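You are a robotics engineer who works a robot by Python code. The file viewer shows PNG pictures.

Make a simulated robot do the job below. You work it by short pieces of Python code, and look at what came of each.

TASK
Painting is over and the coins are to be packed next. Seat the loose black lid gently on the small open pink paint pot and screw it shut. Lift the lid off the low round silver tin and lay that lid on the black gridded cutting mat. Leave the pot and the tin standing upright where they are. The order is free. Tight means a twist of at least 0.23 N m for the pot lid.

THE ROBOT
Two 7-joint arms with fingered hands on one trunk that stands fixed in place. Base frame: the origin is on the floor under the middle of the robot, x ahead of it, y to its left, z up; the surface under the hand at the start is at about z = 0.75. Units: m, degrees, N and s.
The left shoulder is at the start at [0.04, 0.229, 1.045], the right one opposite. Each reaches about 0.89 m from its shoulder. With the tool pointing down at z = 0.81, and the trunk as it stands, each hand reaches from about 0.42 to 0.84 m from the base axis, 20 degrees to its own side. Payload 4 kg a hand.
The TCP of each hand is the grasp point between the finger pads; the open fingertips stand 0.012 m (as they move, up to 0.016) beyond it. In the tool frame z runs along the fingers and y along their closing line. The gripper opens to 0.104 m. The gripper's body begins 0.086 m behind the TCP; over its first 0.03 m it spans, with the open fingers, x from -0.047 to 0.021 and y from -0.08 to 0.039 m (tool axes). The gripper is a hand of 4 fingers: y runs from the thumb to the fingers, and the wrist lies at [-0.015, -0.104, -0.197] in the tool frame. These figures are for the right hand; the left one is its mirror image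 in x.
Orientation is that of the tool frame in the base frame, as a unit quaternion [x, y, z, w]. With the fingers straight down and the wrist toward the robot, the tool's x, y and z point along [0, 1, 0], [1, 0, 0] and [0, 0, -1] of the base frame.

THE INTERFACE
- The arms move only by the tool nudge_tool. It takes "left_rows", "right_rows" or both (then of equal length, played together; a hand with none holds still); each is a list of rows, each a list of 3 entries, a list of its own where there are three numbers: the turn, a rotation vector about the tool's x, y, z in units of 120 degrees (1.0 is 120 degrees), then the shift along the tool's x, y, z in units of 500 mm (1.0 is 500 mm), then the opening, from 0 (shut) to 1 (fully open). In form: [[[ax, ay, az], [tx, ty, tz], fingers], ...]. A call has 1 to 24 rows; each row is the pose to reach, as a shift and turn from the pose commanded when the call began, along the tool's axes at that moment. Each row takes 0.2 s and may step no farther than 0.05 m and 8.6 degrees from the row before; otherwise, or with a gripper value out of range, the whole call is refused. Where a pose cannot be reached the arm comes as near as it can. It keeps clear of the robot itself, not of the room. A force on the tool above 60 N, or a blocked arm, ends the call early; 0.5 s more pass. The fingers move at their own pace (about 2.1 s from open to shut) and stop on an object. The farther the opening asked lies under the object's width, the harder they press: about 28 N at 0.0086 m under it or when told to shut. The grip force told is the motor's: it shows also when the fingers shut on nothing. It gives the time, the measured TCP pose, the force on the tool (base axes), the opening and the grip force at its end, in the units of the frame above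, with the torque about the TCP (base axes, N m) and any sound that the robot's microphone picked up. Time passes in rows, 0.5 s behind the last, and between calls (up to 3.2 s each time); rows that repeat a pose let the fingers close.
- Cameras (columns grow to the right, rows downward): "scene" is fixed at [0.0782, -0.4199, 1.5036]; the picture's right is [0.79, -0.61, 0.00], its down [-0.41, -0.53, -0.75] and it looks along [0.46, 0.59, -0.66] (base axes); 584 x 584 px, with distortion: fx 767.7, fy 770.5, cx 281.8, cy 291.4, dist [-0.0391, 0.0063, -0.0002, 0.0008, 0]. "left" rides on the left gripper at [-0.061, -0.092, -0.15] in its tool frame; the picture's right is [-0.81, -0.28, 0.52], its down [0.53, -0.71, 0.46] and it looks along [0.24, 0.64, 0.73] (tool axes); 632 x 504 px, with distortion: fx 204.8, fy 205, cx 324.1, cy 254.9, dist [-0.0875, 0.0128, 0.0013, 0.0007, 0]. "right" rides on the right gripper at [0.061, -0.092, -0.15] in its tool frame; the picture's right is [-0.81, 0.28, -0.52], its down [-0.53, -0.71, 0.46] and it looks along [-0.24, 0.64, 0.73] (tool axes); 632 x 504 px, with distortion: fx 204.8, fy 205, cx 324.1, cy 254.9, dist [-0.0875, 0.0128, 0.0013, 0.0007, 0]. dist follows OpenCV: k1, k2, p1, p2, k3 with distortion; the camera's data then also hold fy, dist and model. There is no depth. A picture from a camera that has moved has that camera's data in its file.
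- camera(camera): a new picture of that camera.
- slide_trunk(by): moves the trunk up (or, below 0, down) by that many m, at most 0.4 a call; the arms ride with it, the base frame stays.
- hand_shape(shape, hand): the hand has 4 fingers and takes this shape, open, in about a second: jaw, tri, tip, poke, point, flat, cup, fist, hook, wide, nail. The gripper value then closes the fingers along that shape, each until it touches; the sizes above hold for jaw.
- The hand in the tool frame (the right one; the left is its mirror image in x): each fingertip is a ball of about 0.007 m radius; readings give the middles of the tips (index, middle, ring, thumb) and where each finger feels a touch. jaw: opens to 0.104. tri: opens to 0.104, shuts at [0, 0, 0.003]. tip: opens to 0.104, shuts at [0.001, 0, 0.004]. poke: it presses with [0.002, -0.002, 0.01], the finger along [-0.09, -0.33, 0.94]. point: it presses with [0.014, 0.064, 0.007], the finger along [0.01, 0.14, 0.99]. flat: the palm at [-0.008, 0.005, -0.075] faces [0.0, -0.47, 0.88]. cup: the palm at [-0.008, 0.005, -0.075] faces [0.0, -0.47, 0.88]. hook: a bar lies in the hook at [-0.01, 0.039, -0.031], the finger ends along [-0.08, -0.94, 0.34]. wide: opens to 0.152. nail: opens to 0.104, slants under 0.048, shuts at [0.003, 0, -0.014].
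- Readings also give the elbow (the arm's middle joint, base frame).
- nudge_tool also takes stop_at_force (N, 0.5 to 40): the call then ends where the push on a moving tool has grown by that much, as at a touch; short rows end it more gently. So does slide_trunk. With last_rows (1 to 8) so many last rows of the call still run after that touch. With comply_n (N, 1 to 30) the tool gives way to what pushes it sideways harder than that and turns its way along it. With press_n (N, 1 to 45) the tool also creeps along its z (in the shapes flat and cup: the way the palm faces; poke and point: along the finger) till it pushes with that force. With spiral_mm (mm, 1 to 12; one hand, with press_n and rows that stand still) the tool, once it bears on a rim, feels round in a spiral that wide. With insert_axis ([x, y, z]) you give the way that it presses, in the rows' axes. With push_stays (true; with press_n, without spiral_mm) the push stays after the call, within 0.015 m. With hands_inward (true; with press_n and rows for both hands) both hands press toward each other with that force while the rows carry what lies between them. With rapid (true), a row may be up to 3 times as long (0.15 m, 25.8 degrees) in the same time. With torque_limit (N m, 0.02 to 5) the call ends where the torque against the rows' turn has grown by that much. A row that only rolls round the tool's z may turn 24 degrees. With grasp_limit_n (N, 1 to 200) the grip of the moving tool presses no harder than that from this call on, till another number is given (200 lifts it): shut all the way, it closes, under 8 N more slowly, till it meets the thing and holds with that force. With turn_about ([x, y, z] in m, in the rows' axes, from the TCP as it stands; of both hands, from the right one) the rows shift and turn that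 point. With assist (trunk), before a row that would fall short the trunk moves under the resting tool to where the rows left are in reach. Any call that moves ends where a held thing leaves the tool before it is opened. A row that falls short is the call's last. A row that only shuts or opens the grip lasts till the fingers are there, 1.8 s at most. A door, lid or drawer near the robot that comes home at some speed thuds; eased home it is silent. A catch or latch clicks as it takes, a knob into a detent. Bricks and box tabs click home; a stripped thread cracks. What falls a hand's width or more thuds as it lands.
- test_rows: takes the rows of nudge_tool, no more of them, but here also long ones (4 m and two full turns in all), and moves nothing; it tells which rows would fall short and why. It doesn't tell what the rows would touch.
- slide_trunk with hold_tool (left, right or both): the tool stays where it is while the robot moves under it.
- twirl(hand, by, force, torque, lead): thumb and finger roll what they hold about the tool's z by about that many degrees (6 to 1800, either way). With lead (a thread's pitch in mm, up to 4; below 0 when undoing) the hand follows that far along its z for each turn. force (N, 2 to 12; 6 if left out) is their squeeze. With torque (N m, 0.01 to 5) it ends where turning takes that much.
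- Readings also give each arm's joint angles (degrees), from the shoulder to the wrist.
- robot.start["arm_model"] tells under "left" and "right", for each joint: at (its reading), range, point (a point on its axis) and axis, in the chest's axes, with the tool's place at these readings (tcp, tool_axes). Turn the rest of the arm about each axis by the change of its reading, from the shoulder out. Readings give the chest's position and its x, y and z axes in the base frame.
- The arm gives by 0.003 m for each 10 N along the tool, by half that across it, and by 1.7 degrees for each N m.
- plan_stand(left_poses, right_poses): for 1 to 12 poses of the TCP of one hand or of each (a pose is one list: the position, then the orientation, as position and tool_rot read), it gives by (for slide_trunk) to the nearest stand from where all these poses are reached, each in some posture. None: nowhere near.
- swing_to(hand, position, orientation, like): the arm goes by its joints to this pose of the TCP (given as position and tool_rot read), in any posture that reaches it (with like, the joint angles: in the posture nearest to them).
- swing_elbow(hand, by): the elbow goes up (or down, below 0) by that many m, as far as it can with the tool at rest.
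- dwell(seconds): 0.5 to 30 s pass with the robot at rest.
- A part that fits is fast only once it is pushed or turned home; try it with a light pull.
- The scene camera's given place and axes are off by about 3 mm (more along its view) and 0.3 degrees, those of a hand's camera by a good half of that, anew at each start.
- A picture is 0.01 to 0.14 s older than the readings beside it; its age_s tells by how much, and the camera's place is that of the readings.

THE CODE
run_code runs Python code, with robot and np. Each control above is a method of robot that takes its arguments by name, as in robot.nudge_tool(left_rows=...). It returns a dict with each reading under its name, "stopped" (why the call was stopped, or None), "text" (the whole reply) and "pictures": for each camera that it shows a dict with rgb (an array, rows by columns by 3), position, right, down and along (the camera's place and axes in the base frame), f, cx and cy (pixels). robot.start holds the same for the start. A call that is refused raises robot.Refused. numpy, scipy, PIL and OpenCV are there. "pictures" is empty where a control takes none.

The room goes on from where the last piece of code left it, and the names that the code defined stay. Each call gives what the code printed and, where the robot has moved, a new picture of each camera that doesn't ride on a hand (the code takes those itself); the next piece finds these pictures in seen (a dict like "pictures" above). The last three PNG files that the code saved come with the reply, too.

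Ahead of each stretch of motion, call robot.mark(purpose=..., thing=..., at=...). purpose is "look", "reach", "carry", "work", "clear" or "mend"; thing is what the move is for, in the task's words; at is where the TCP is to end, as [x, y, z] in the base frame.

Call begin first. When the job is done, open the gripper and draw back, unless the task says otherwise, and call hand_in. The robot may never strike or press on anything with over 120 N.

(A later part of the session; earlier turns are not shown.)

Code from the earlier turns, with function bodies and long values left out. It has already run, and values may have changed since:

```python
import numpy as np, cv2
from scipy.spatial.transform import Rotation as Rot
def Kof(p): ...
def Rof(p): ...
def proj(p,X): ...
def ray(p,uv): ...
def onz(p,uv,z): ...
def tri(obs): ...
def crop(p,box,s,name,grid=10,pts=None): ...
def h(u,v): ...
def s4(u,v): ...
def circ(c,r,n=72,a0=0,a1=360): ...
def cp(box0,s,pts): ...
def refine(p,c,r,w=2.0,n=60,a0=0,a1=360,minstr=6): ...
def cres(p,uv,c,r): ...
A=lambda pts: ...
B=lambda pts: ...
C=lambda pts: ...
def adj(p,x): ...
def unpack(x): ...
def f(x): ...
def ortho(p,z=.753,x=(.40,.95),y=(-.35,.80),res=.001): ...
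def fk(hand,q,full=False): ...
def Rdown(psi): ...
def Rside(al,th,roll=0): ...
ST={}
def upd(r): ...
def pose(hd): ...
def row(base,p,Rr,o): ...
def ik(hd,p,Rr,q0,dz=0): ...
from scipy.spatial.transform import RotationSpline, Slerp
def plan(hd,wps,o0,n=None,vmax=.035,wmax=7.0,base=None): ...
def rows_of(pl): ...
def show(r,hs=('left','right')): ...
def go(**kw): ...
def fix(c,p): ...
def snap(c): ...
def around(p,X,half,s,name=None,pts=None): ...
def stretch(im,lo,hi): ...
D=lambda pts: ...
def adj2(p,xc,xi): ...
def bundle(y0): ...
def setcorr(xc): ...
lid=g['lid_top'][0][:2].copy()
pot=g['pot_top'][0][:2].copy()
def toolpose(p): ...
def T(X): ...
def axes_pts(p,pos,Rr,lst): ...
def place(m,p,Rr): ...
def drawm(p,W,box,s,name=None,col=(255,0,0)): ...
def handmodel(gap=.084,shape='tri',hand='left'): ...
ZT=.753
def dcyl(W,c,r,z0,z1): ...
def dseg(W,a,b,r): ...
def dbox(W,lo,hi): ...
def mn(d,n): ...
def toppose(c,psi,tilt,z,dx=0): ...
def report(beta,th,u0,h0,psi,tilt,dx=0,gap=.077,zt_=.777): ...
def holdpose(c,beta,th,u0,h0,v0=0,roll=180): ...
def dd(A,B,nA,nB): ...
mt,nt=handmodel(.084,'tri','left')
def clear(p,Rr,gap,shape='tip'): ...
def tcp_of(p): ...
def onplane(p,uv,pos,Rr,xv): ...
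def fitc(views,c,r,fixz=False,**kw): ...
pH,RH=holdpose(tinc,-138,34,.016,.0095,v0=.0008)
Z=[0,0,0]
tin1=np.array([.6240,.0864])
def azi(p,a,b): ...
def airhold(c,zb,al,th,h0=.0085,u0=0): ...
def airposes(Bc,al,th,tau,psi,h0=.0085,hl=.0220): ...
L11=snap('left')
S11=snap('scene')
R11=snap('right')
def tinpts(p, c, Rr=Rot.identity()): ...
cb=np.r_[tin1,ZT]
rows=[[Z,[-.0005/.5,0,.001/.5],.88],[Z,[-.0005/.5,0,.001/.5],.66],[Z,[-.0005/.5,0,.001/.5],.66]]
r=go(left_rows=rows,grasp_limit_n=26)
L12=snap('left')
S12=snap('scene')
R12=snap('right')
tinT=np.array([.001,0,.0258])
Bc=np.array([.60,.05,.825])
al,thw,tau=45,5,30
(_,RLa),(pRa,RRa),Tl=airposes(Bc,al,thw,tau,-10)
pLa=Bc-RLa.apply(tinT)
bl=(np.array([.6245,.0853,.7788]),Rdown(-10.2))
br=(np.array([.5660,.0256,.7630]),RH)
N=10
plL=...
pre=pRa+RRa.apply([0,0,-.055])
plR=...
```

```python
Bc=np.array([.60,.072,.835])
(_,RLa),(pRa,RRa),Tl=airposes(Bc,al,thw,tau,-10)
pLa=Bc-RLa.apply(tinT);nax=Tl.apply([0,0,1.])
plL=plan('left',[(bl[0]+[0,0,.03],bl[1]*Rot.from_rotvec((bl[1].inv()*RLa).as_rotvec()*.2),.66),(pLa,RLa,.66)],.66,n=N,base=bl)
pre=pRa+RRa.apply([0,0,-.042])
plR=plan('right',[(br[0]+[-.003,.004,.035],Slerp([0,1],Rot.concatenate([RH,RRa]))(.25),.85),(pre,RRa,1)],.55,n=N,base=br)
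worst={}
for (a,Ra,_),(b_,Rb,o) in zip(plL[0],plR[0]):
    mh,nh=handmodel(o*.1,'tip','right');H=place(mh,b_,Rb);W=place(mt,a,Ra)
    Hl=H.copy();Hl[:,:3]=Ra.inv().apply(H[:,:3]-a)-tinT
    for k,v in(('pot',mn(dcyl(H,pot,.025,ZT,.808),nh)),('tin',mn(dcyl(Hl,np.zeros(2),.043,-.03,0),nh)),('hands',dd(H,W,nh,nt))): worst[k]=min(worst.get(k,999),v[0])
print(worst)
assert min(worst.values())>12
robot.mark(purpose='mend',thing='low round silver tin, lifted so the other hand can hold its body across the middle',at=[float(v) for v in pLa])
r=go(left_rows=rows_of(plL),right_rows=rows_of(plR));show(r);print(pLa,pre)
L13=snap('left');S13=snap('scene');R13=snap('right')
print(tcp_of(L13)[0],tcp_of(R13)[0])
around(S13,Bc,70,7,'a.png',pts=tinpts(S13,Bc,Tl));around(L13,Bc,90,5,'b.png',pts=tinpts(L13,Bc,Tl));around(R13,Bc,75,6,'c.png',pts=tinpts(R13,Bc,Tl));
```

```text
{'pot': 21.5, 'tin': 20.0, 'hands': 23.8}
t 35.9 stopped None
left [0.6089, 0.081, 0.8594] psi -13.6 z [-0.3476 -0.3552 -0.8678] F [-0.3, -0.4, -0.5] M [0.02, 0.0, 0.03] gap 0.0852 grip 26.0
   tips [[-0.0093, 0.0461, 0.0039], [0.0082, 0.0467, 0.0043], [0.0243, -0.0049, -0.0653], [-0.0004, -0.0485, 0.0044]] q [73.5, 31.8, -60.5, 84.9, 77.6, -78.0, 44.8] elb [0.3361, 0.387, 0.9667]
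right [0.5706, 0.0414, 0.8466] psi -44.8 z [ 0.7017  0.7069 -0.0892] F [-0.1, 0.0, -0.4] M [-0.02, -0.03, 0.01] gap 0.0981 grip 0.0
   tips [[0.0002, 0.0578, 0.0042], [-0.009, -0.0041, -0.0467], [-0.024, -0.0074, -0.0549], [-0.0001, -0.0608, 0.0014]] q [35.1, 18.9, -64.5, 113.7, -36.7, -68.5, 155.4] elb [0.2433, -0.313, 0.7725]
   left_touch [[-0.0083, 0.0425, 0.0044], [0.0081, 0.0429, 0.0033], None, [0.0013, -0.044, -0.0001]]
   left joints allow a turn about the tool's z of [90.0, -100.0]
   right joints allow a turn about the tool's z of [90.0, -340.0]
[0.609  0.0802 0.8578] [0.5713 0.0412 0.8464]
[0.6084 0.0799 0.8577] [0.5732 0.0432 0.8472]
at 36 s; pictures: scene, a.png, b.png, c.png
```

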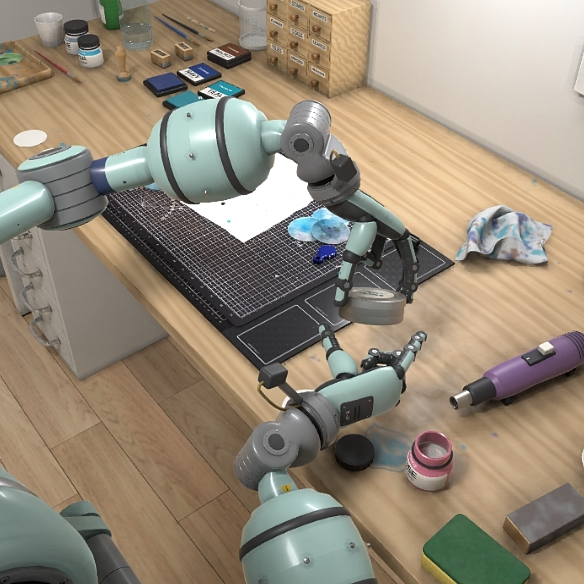

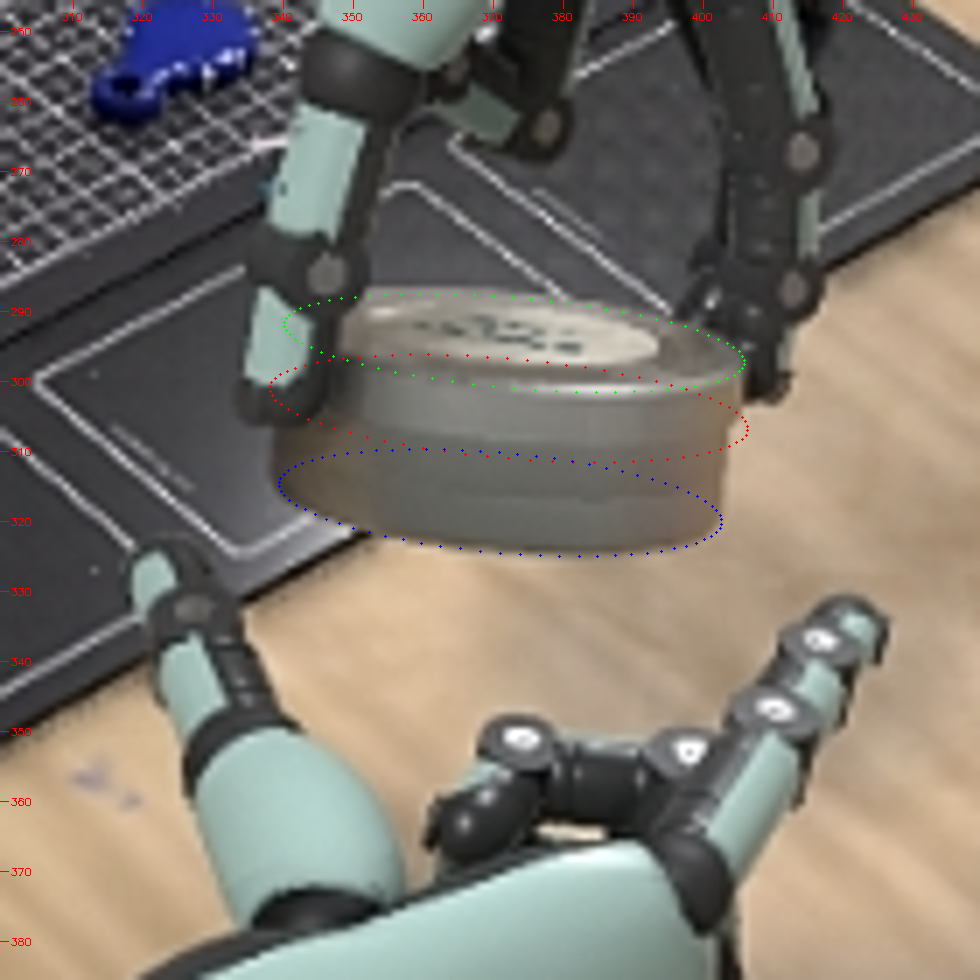

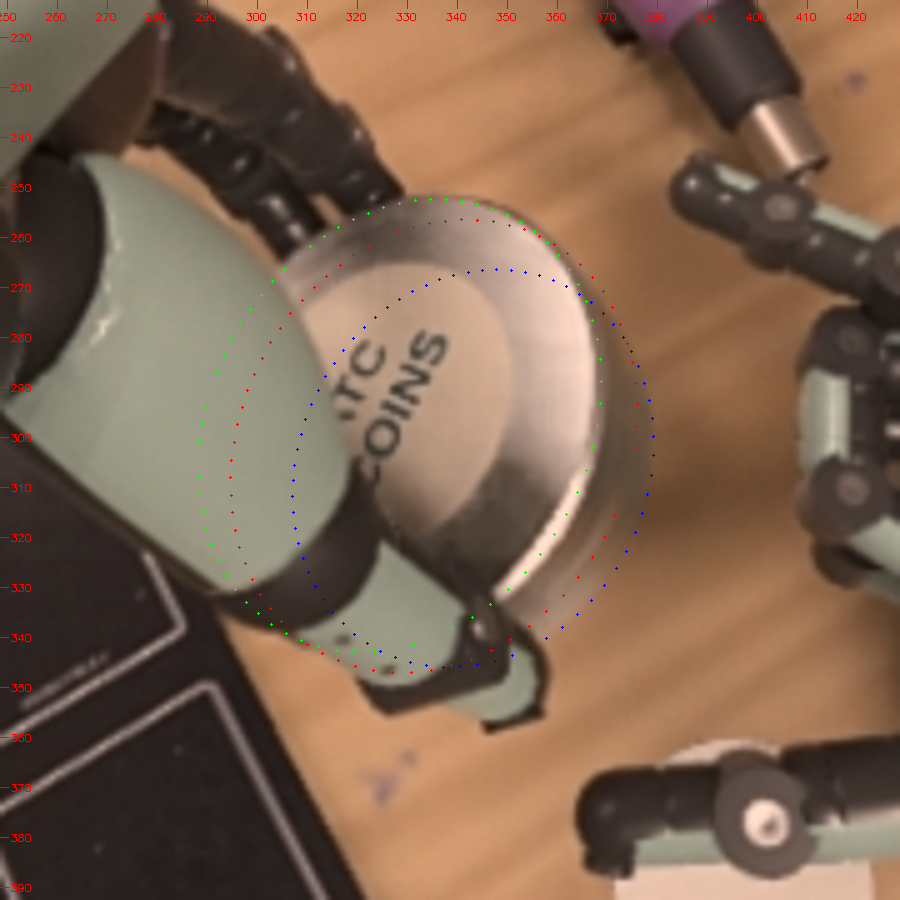

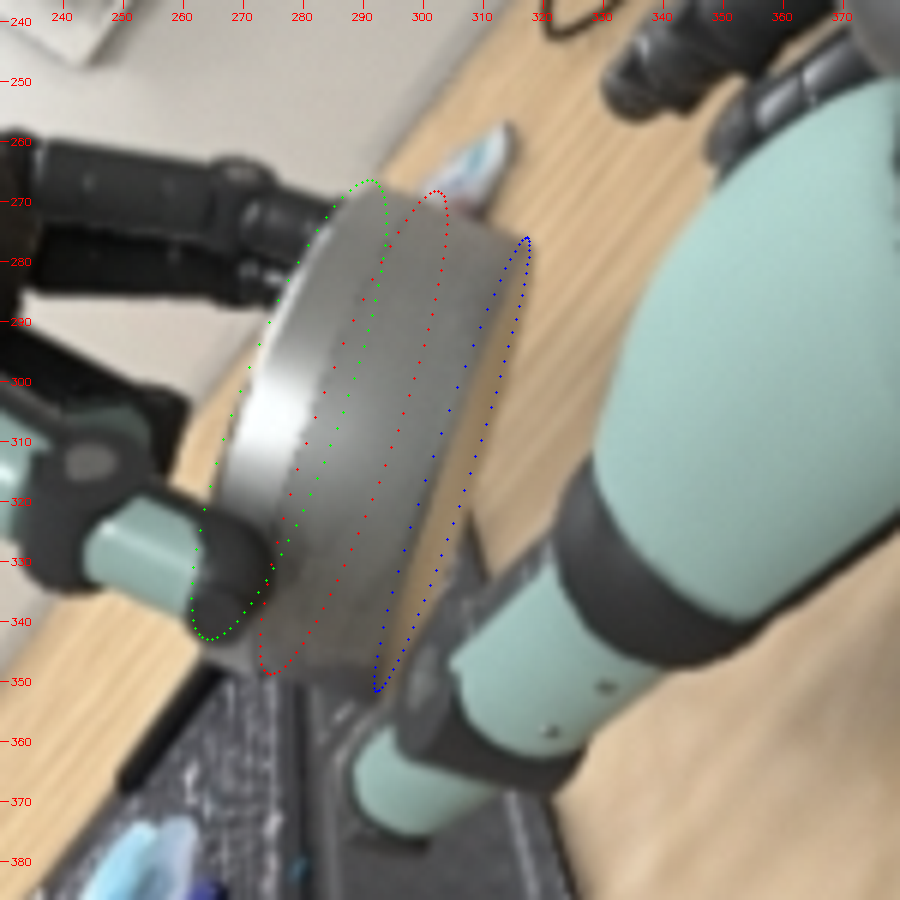

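```python
robot.mark(purpose='reach',thing='body of the low round silver tin, to hold it',at=[float(v) for v in pRa])
br=(np.array([.5716,.0420,.8467]),RRa)
tg=pRa+nax*.0008
pl=plan('right',[(tg,RRa,.97)],1,vmax=.016,base=br)
r=go(right_rows=rows_of(pl));show(r)
L14=snap('left');S14=snap('scene');R14=snap('right')
print(tg,tcp_of(L14)[0],tcp_of(R14)[0])
def tipp(p,hd):
    a,b=pose(hd);return (proj(p,a+b.apply(np.array(ST[hd+'_fingertips']))),(255,255,0))
around(S14,Bc,70,7,'a.png',pts=tinpts(S14,Bc,Tl)+[tipp(S14,'right')]);around(L14,Bc,90,5,'b.png',pts=tinpts(L14,Bc,Tl)+[tipp(L14,'right')]);around(R14,Bc,75,6,'c.png',pts=tinpts(R14,Bc,Tl)+[tipp(R14,'right')]);
```

```text
t 37.3 stopped None
left [0.6093, 0.0807, 0.8591] psi -13.6 z [-0.3476 -0.3552 -0.8678] F [-0.2, 0.7, -0.5] M [0.01, 0.0, -0.01] gap 0.0851 grip 25.9
   tips [[-0.0093, 0.0461, 0.0039], [0.0082, 0.0467, 0.0043], [0.0243, -0.0049, -0.0653], [-0.0004, -0.0485, 0.0044]] q [73.6, 31.7, -60.5, 84.8, 77.6, -78.1, 44.9] elb [0.3404, 0.3883, 0.9694]
right [0.6009, 0.071, 0.8432] psi -44.7 z [ 0.7009  0.708  -0.0861] F [0.0, 0.8, 0.9] M [0.0, -0.03, 0.02] gap 0.0961 grip 0.0
   tips [[0.0004, 0.0565, 0.0027], [-0.009, -0.0041, -0.0467], [-0.024, -0.0074, -0.0549], [0.0, -0.0577, 0.0016]] q [35.0, 12.0, -60.9, 105.1, -37.8, -63.8, 153.3] elb [0.2455, -0.2767, 0.7687]
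   left_touch [[-0.0083, 0.0421, 0.0041], [0.0083, 0.0427, 0.0039], None, [0.0006, -0.044, 0.0006]]
   right joints allow a turn about the tool's z of [90.0, -350.0]
[0.6012 0.0711 0.8434] [0.6087 0.0796 0.8574] [0.6028 0.0713 0.8444]
at 37 s; pictures: scene, a.png, b.png, c.png
```

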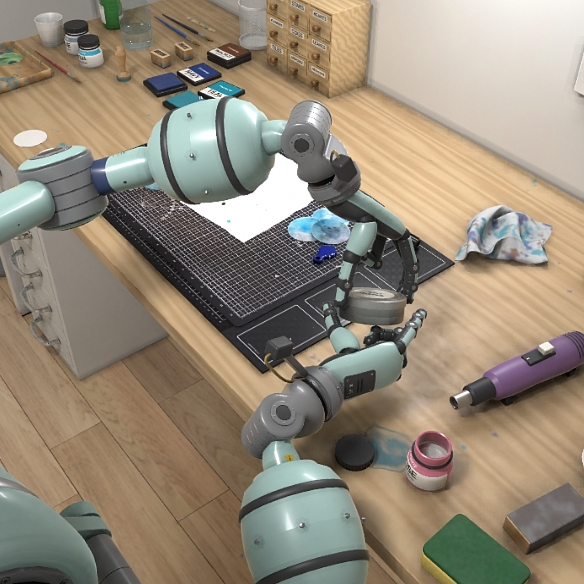

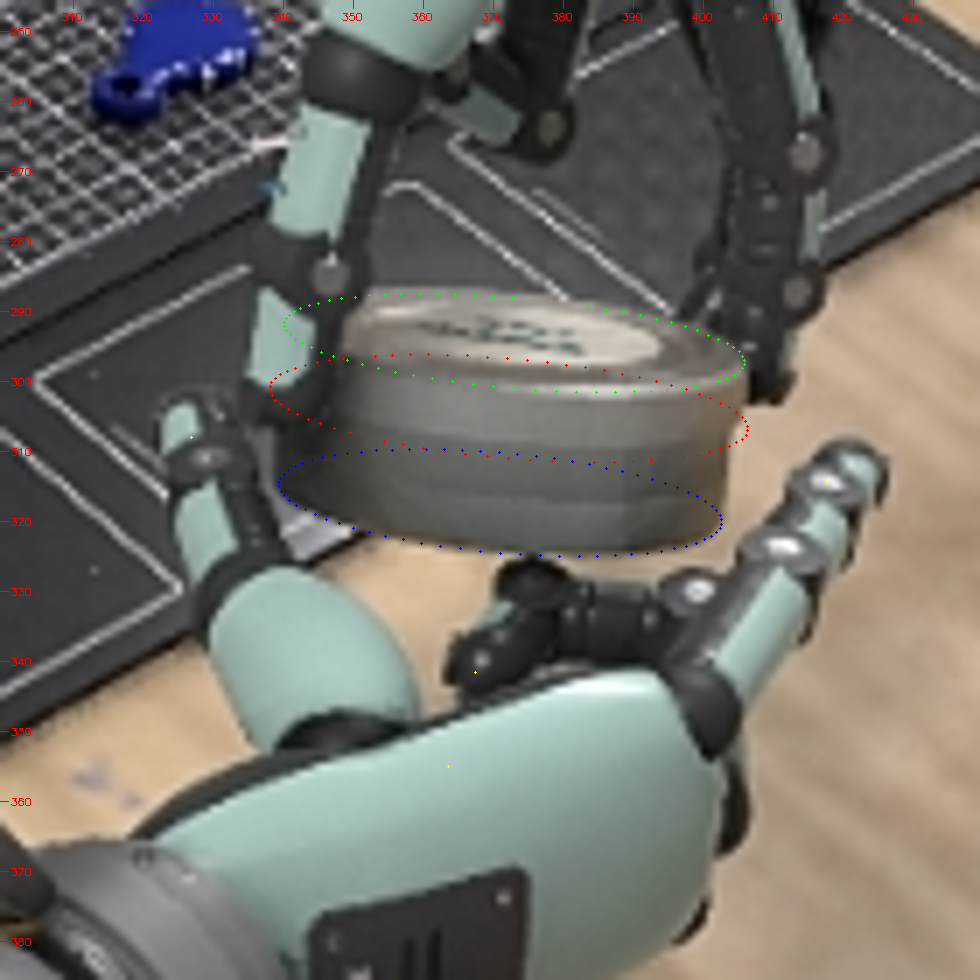

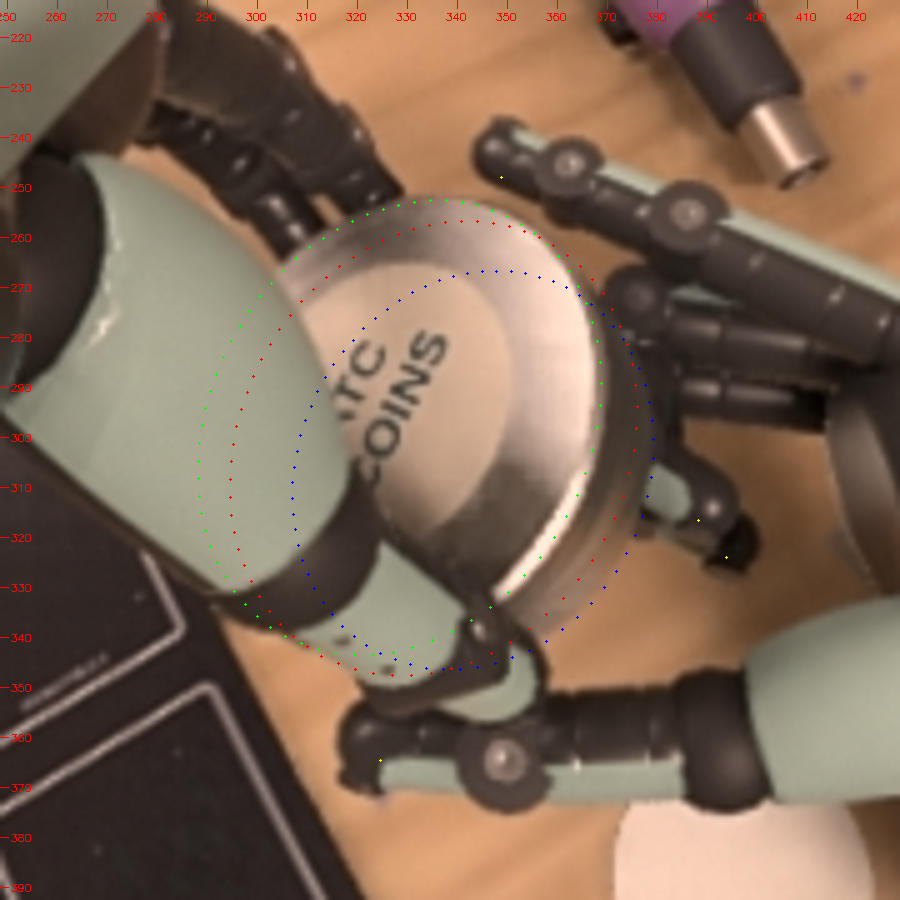

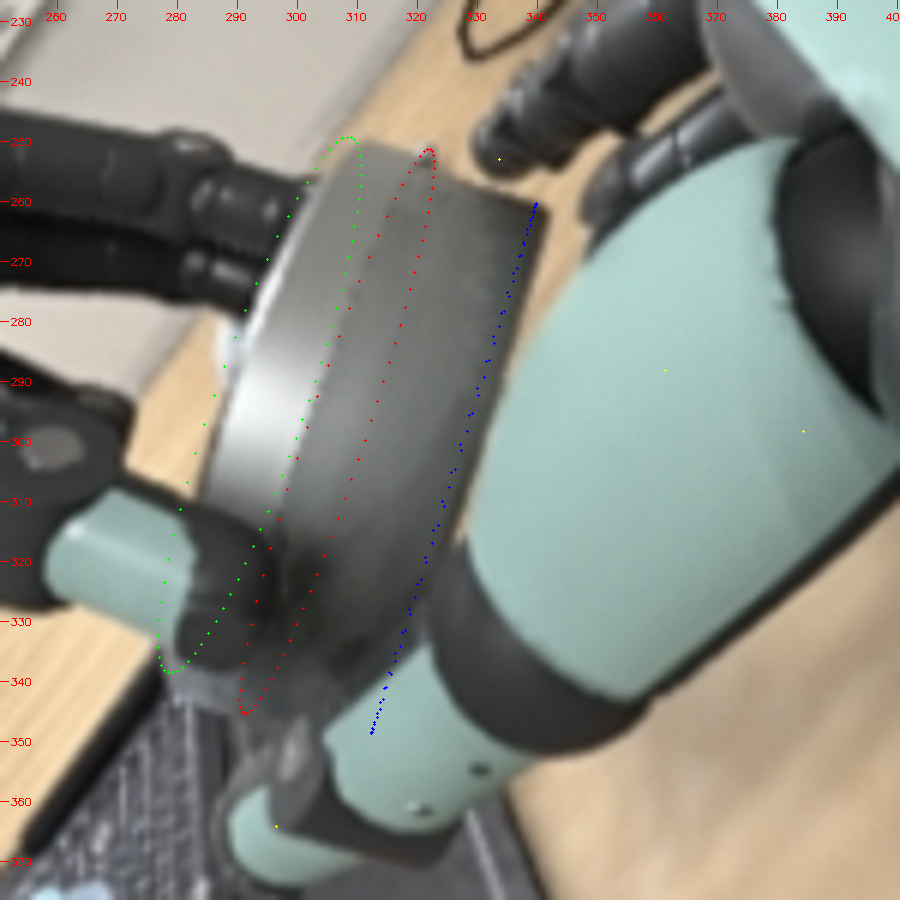

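```python
r=go(right_rows=[[Z,Z,.6],[Z,Z,.6],[Z,Z,.6]],grasp_limit_n=26);show(r)
pR,RR=pose('right')
for t in r['right_touch']:
    if t is not None:
        X=Tl.inv().apply(pR+RR.apply(t)-Bc);print(X,np.linalg.norm(X[:2]),np.degrees(np.arctan2(X[1],X[0])))
L15=snap('left');S15=snap('scene');R15=snap('right')
around(S15,Bc,70,7,'a.png');around(L15,Bc,90,5,'b.png');around(R15,Bc,75,6,'c.png');
```

```text
t 39.1 stopped None
left [0.6086, 0.0797, 0.8584] psi -13.5 z [-0.3437 -0.3546 -0.8696] F [3.2, -2.3, -0.8] M [-0.04, -0.06, 0.03] gap 0.0846 grip 26.0
   tips [[-0.0093, 0.0461, 0.0039], [0.0082, 0.0467, 0.0043], [0.0243, -0.0049, -0.0653], [-0.0015, -0.0485, 0.0041]] q [73.6, 31.7, -60.5, 84.8, 77.5, -77.9, 44.9] elb [0.3393, 0.3889, 0.9698]
right [0.5997, 0.0708, 0.8426] psi -44.5 z [ 0.6988  0.7103 -0.0848] F [-4.0, 1.5, 0.1] M [-0.01, 0.01, 0.03] gap 0.0757 grip 26.0
   tips [[0.0008, 0.0424, 0.0051], [-0.0093, -0.0036, -0.0559], [-0.0243, -0.0059, -0.0623], [-0.0006, -0.0445, 0.0031]] q [34.9, 12.0, -61.0, 105.3, -37.7, -63.9, 153.2] elb [0.2455, -0.2767, 0.7687]
   left_mean force [2.12, -1.59, -0.57]
   left_touch [[-0.0084, 0.0417, 0.0045], [0.0084, 0.0433, 0.0039], None, [-0.0003, -0.0434, 0.0007]]
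   right_mean force [-2.44, 1.38, 0.14]
   right_touch [[0.0, 0.0402, 0.0044], None, None, [-0.0002, -0.0415, 0.0017]]
   right joints allow a turn about the tool's z of [90.0, -350.0]
[ 0.0285 -0.0292  0.0081] 0.040801952696701206 -45.663600106743814
[-0.0313  0.0265  0.0064] 0.041013940343441274 139.7074540118481
at 39 s; pictures: scene, a.png, b.png, c.png
```

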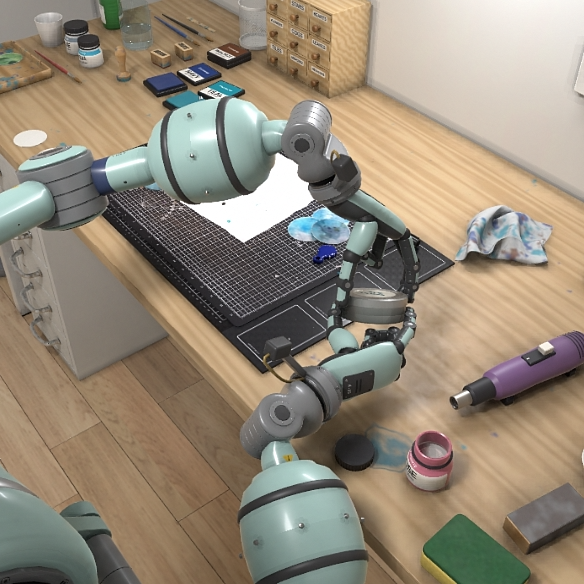

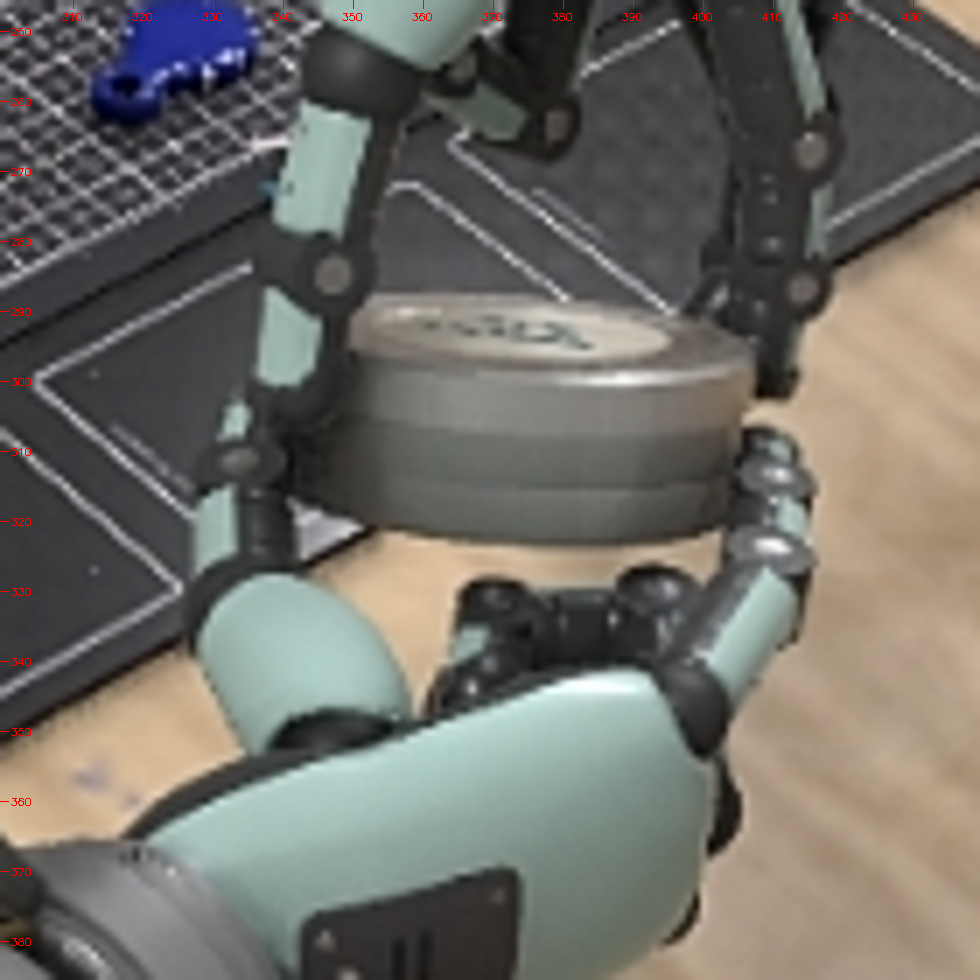

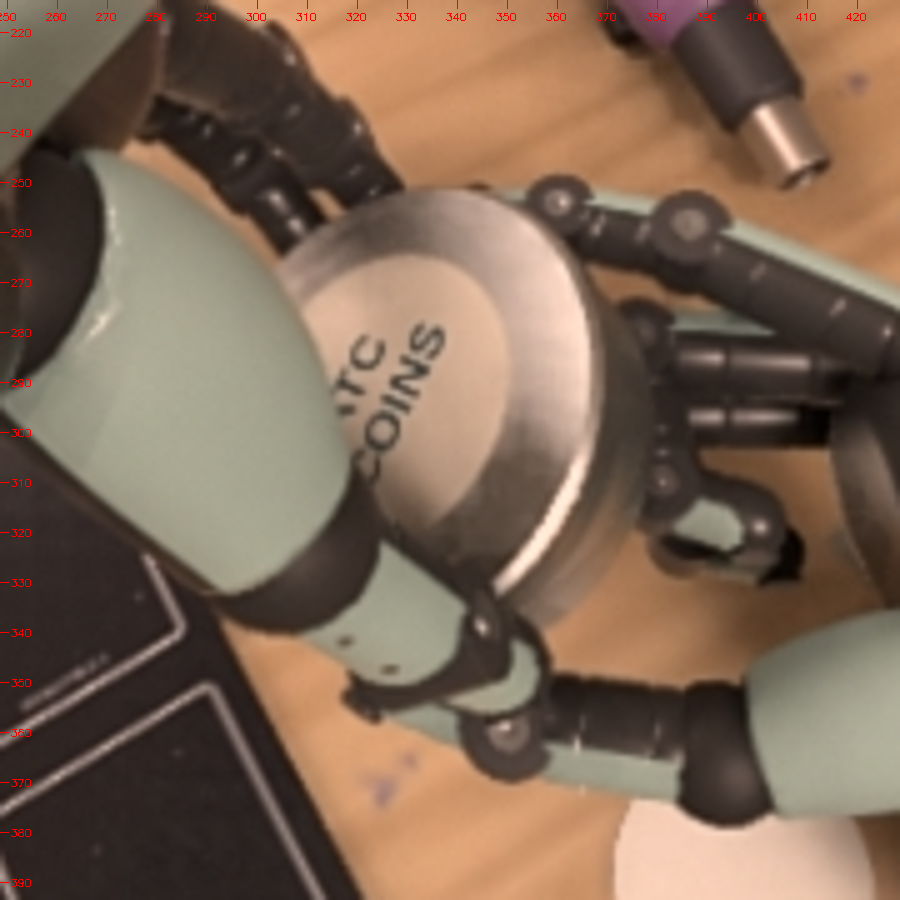

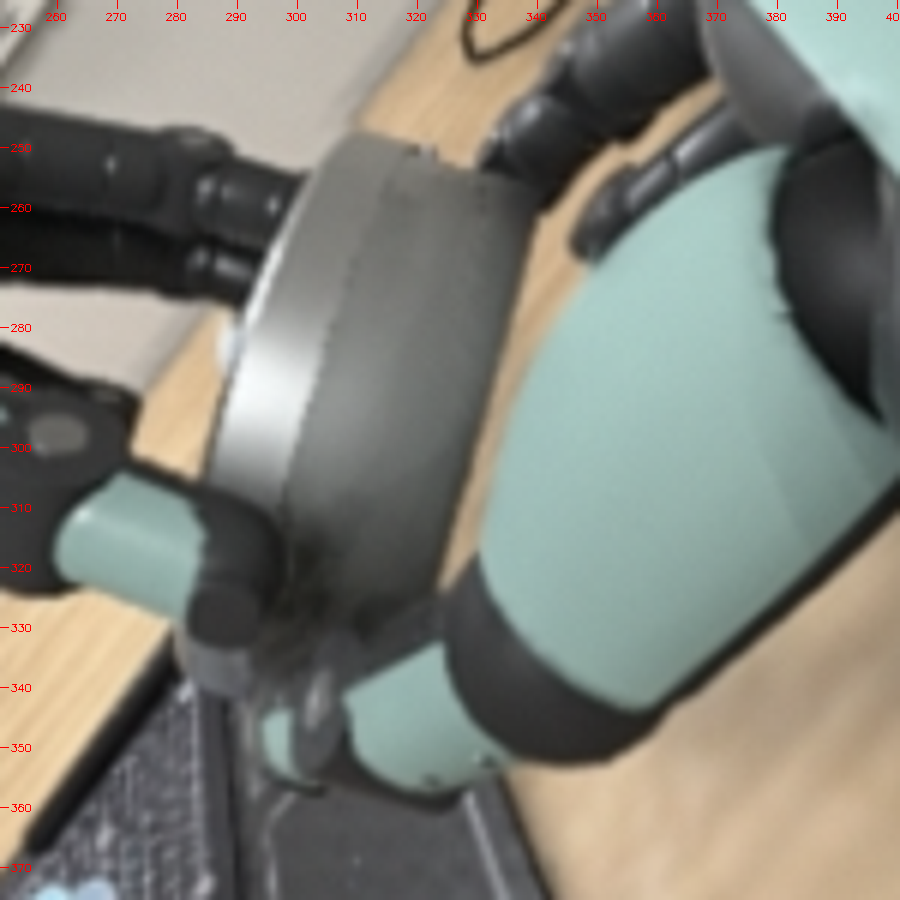

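```python
robot.mark(purpose='work',thing='pull the lid off the low round silver tin',at=[float(v) for v in pLa+nax*.025])
side=RLa.inv().apply([.0006,-.0005,0])
rows=[[Z,list((side*min(1,i/2+.5)+[0,0,-d])/.5),.66] for i,d in enumerate((.001,.0025,.004,.0052,.006))]
rows=[[a,[float(v) for v in b],o] for a,b,o in rows]
r=go(left_rows=rows);show(r)
print('pull',np.dot(r['left_ft_force'],nax),np.dot(r['right_ft_force'],nax))
L16=snap('left');S16=snap('scene');R16=snap('right')
around(S16,Bc,70,7,'a.png');around(L16,Bc,90,5,'b.png');around(R16,Bc,75,6,'c.png');
```

```text
t 40.6 stopped None
left [0.612, 0.0812, 0.8617] psi -13.5 z [-0.3449 -0.3531 -0.8697] F [0.6, -2.7, -3.8] M [-0.02, -0.07, 0.07] gap 0.0844 grip 26.5
   tips [[-0.0093, 0.0461, 0.0039], [0.0082, 0.0467, 0.0043], [0.0243, -0.0049, -0.0653], [-0.0015, -0.0485, 0.0041]] q [74.0, 31.4, -60.4, 84.1, 77.8, -78.3, 44.5] elb [0.3367, 0.387, 0.9702]
right [0.6002, 0.0716, 0.8445] psi -44.7 z [ 0.7009  0.708  -0.0861] F [-1.9, 3.4, 4.5] M [0.01, -0.01, -0.04] gap 0.0756 grip 25.5
   tips [[0.0015, 0.0428, 0.0048], [-0.0092, -0.0027, -0.0592], [-0.0251, -0.0054, -0.065], [0.0018, -0.0453, 0.0026]] q [35.1, 11.9, -60.9, 105.1, -37.8, -63.9, 153.2] elb [0.2471, -0.2747, 0.7686]
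   left_touch [[-0.0079, 0.0417, 0.0046], [0.0074, 0.044, 0.0041], None, [-0.0001, -0.0457, 0.0025]]
   right_touch [[0.0003, 0.0395, 0.0047], None, None, [0.0016, -0.0411, 0.0013]]
   left joints allow a turn about the tool's z of [80.0, -100.0]
pull -4.033358654626742 4.4274444029198845
at 41 s; pictures: scene, a.png, b.png, c.png
```

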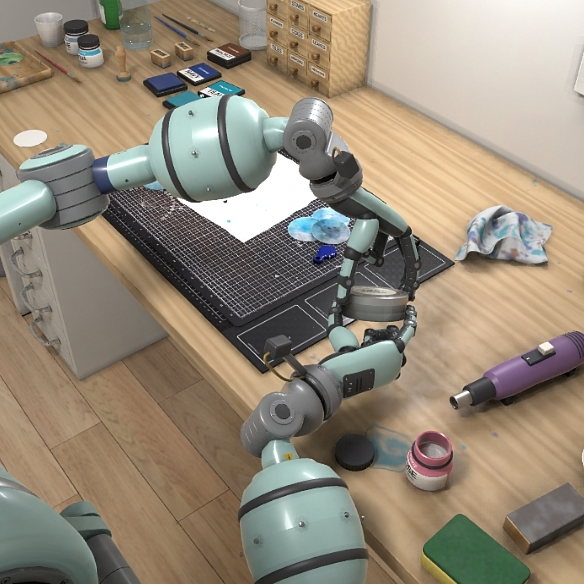

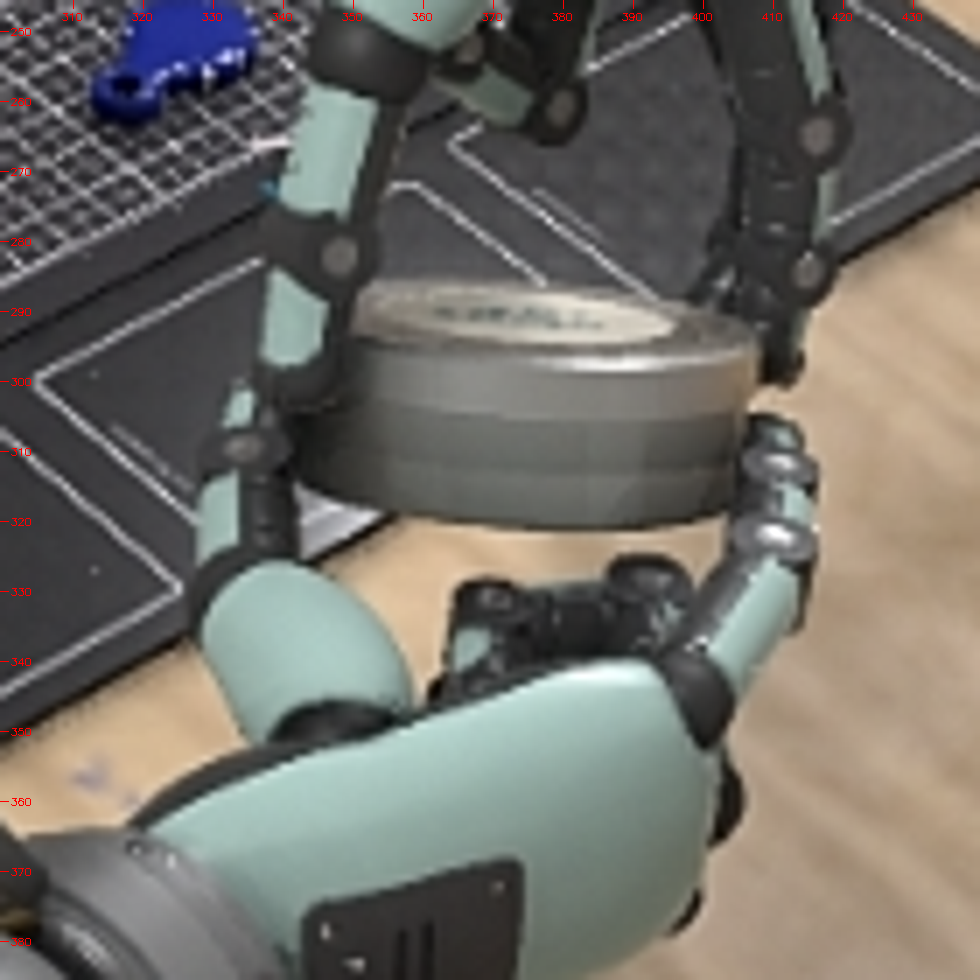

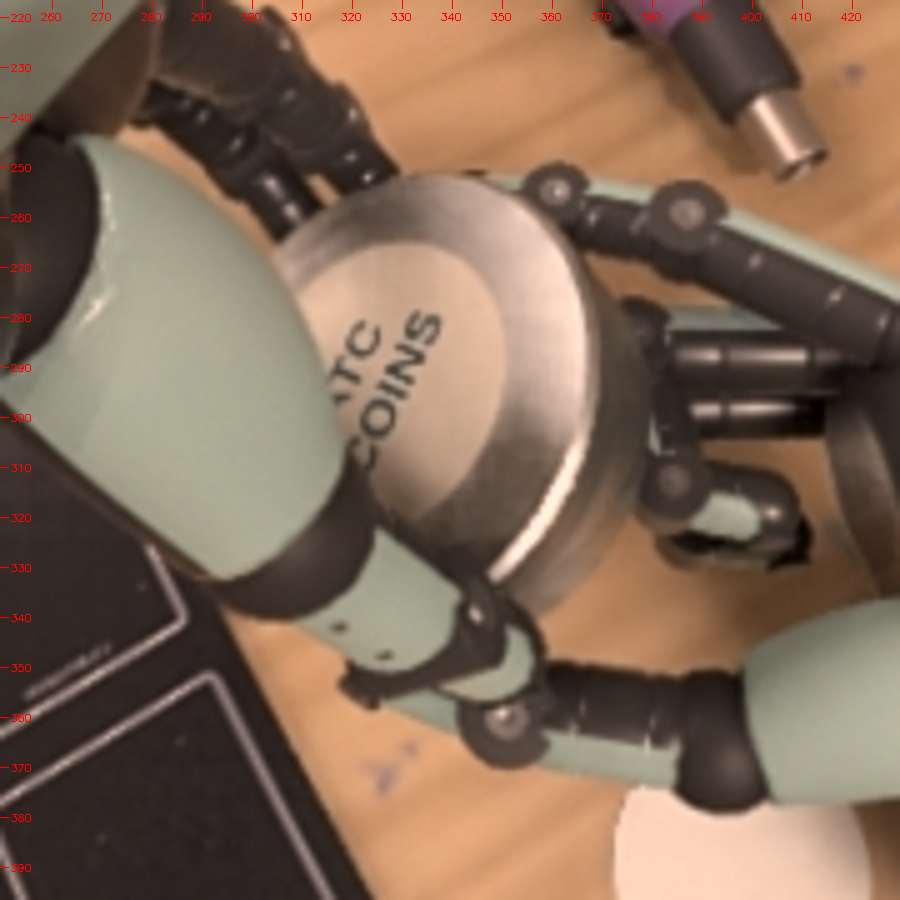

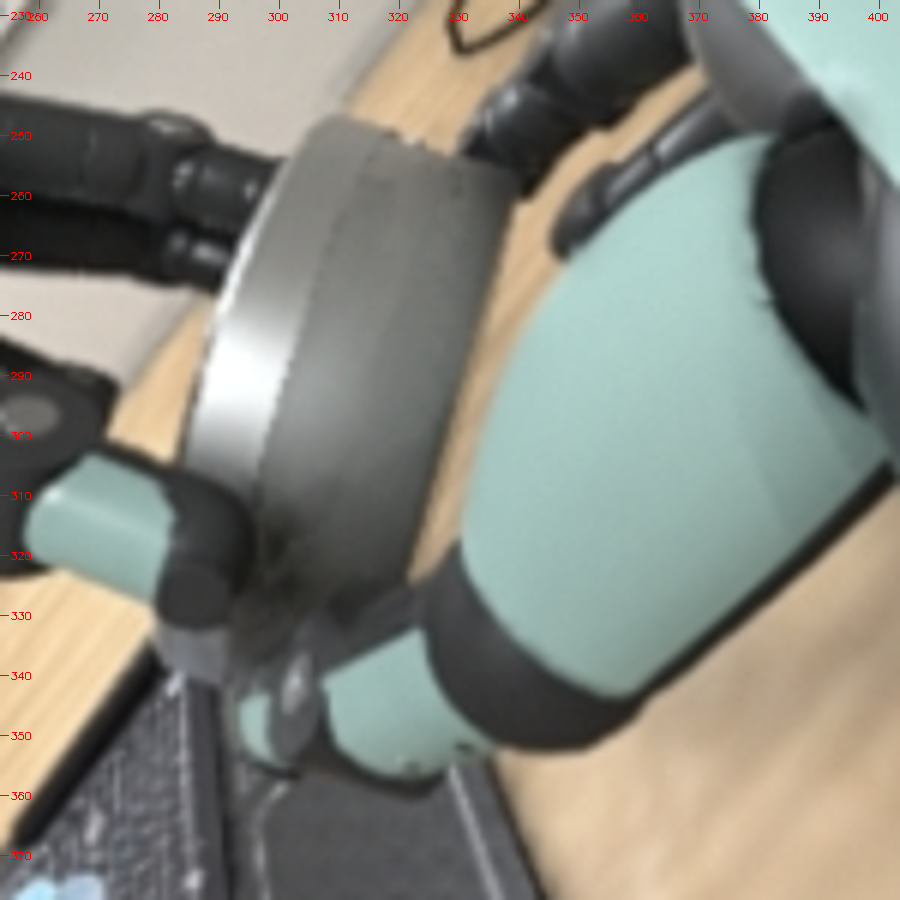

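```python
side=RLa.inv().apply([.0003,-.0006,0])
rows=[[Z,[float(v) for v in (side*min(1,i/2+.5)+[0,0,-d])/.5],.66] for i,d in enumerate((.0015,.003,.0045,.006))]
r=go(left_rows=rows);show(r)
print('pull',np.dot(r['left_ft_force'],nax),np.dot(r['right_ft_force'],nax))
L17=snap('left');S17=snap('scene');R17=snap('right')
around(S17,Bc,70,7,'a.png');around(L17,Bc,90,5,'b.png');around(R17,Bc,75,6,'c.png');
```

```text
t 41.8 stopped None
left [0.6123, 0.0832, 0.8693] psi -13.5 z [-0.3449 -0.3531 -0.8697] F [-0.4, -0.1, -0.2] M [0.03, 0.0, -0.03] gap 0.0847 grip 25.9
   tips [[-0.009, 0.044, 0.0038], [0.0093, 0.0463, 0.0049], [0.0243, -0.0049, -0.0653], [0.0019, -0.0497, 0.004]] q [74.7, 31.2, -60.0, 83.2, 78.3, -79.1, 44.0] elb [0.3414, 0.3838, 0.9734]
right [0.6008, 0.071, 0.8426] psi -44.9 z [ 0.7026  0.706  -0.0887] F [0.2, -0.2, 0.4] M [0.01, -0.03, -0.03] gap 0.0739 grip 25.6
   tips [[0.0005, 0.0438, 0.0048], [-0.009, -0.0017, -0.0592], [-0.0253, -0.0042, -0.0651], [-0.0003, -0.0444, 0.0031]] q [35.0, 12.1, -60.9, 105.1, -37.8, -63.8, 153.2] elb [0.2481, -0.2773, 0.7682]
   left_touch [[-0.0084, 0.0395, 0.0036], [0.0078, 0.041, 0.0036], None, [0.0027, -0.0467, 0.0012]]
   right_touch [[0.0002, 0.0409, 0.0053], None, None, [0.0001, -0.0394, 0.0008]]
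   left joints allow a turn about the tool's z of [80.0, -100.0]
   heard pop
pull -0.34998177605352465 0.3464101615137755
at 42 s; pictures: scene, a.png, b.png, c.png
```

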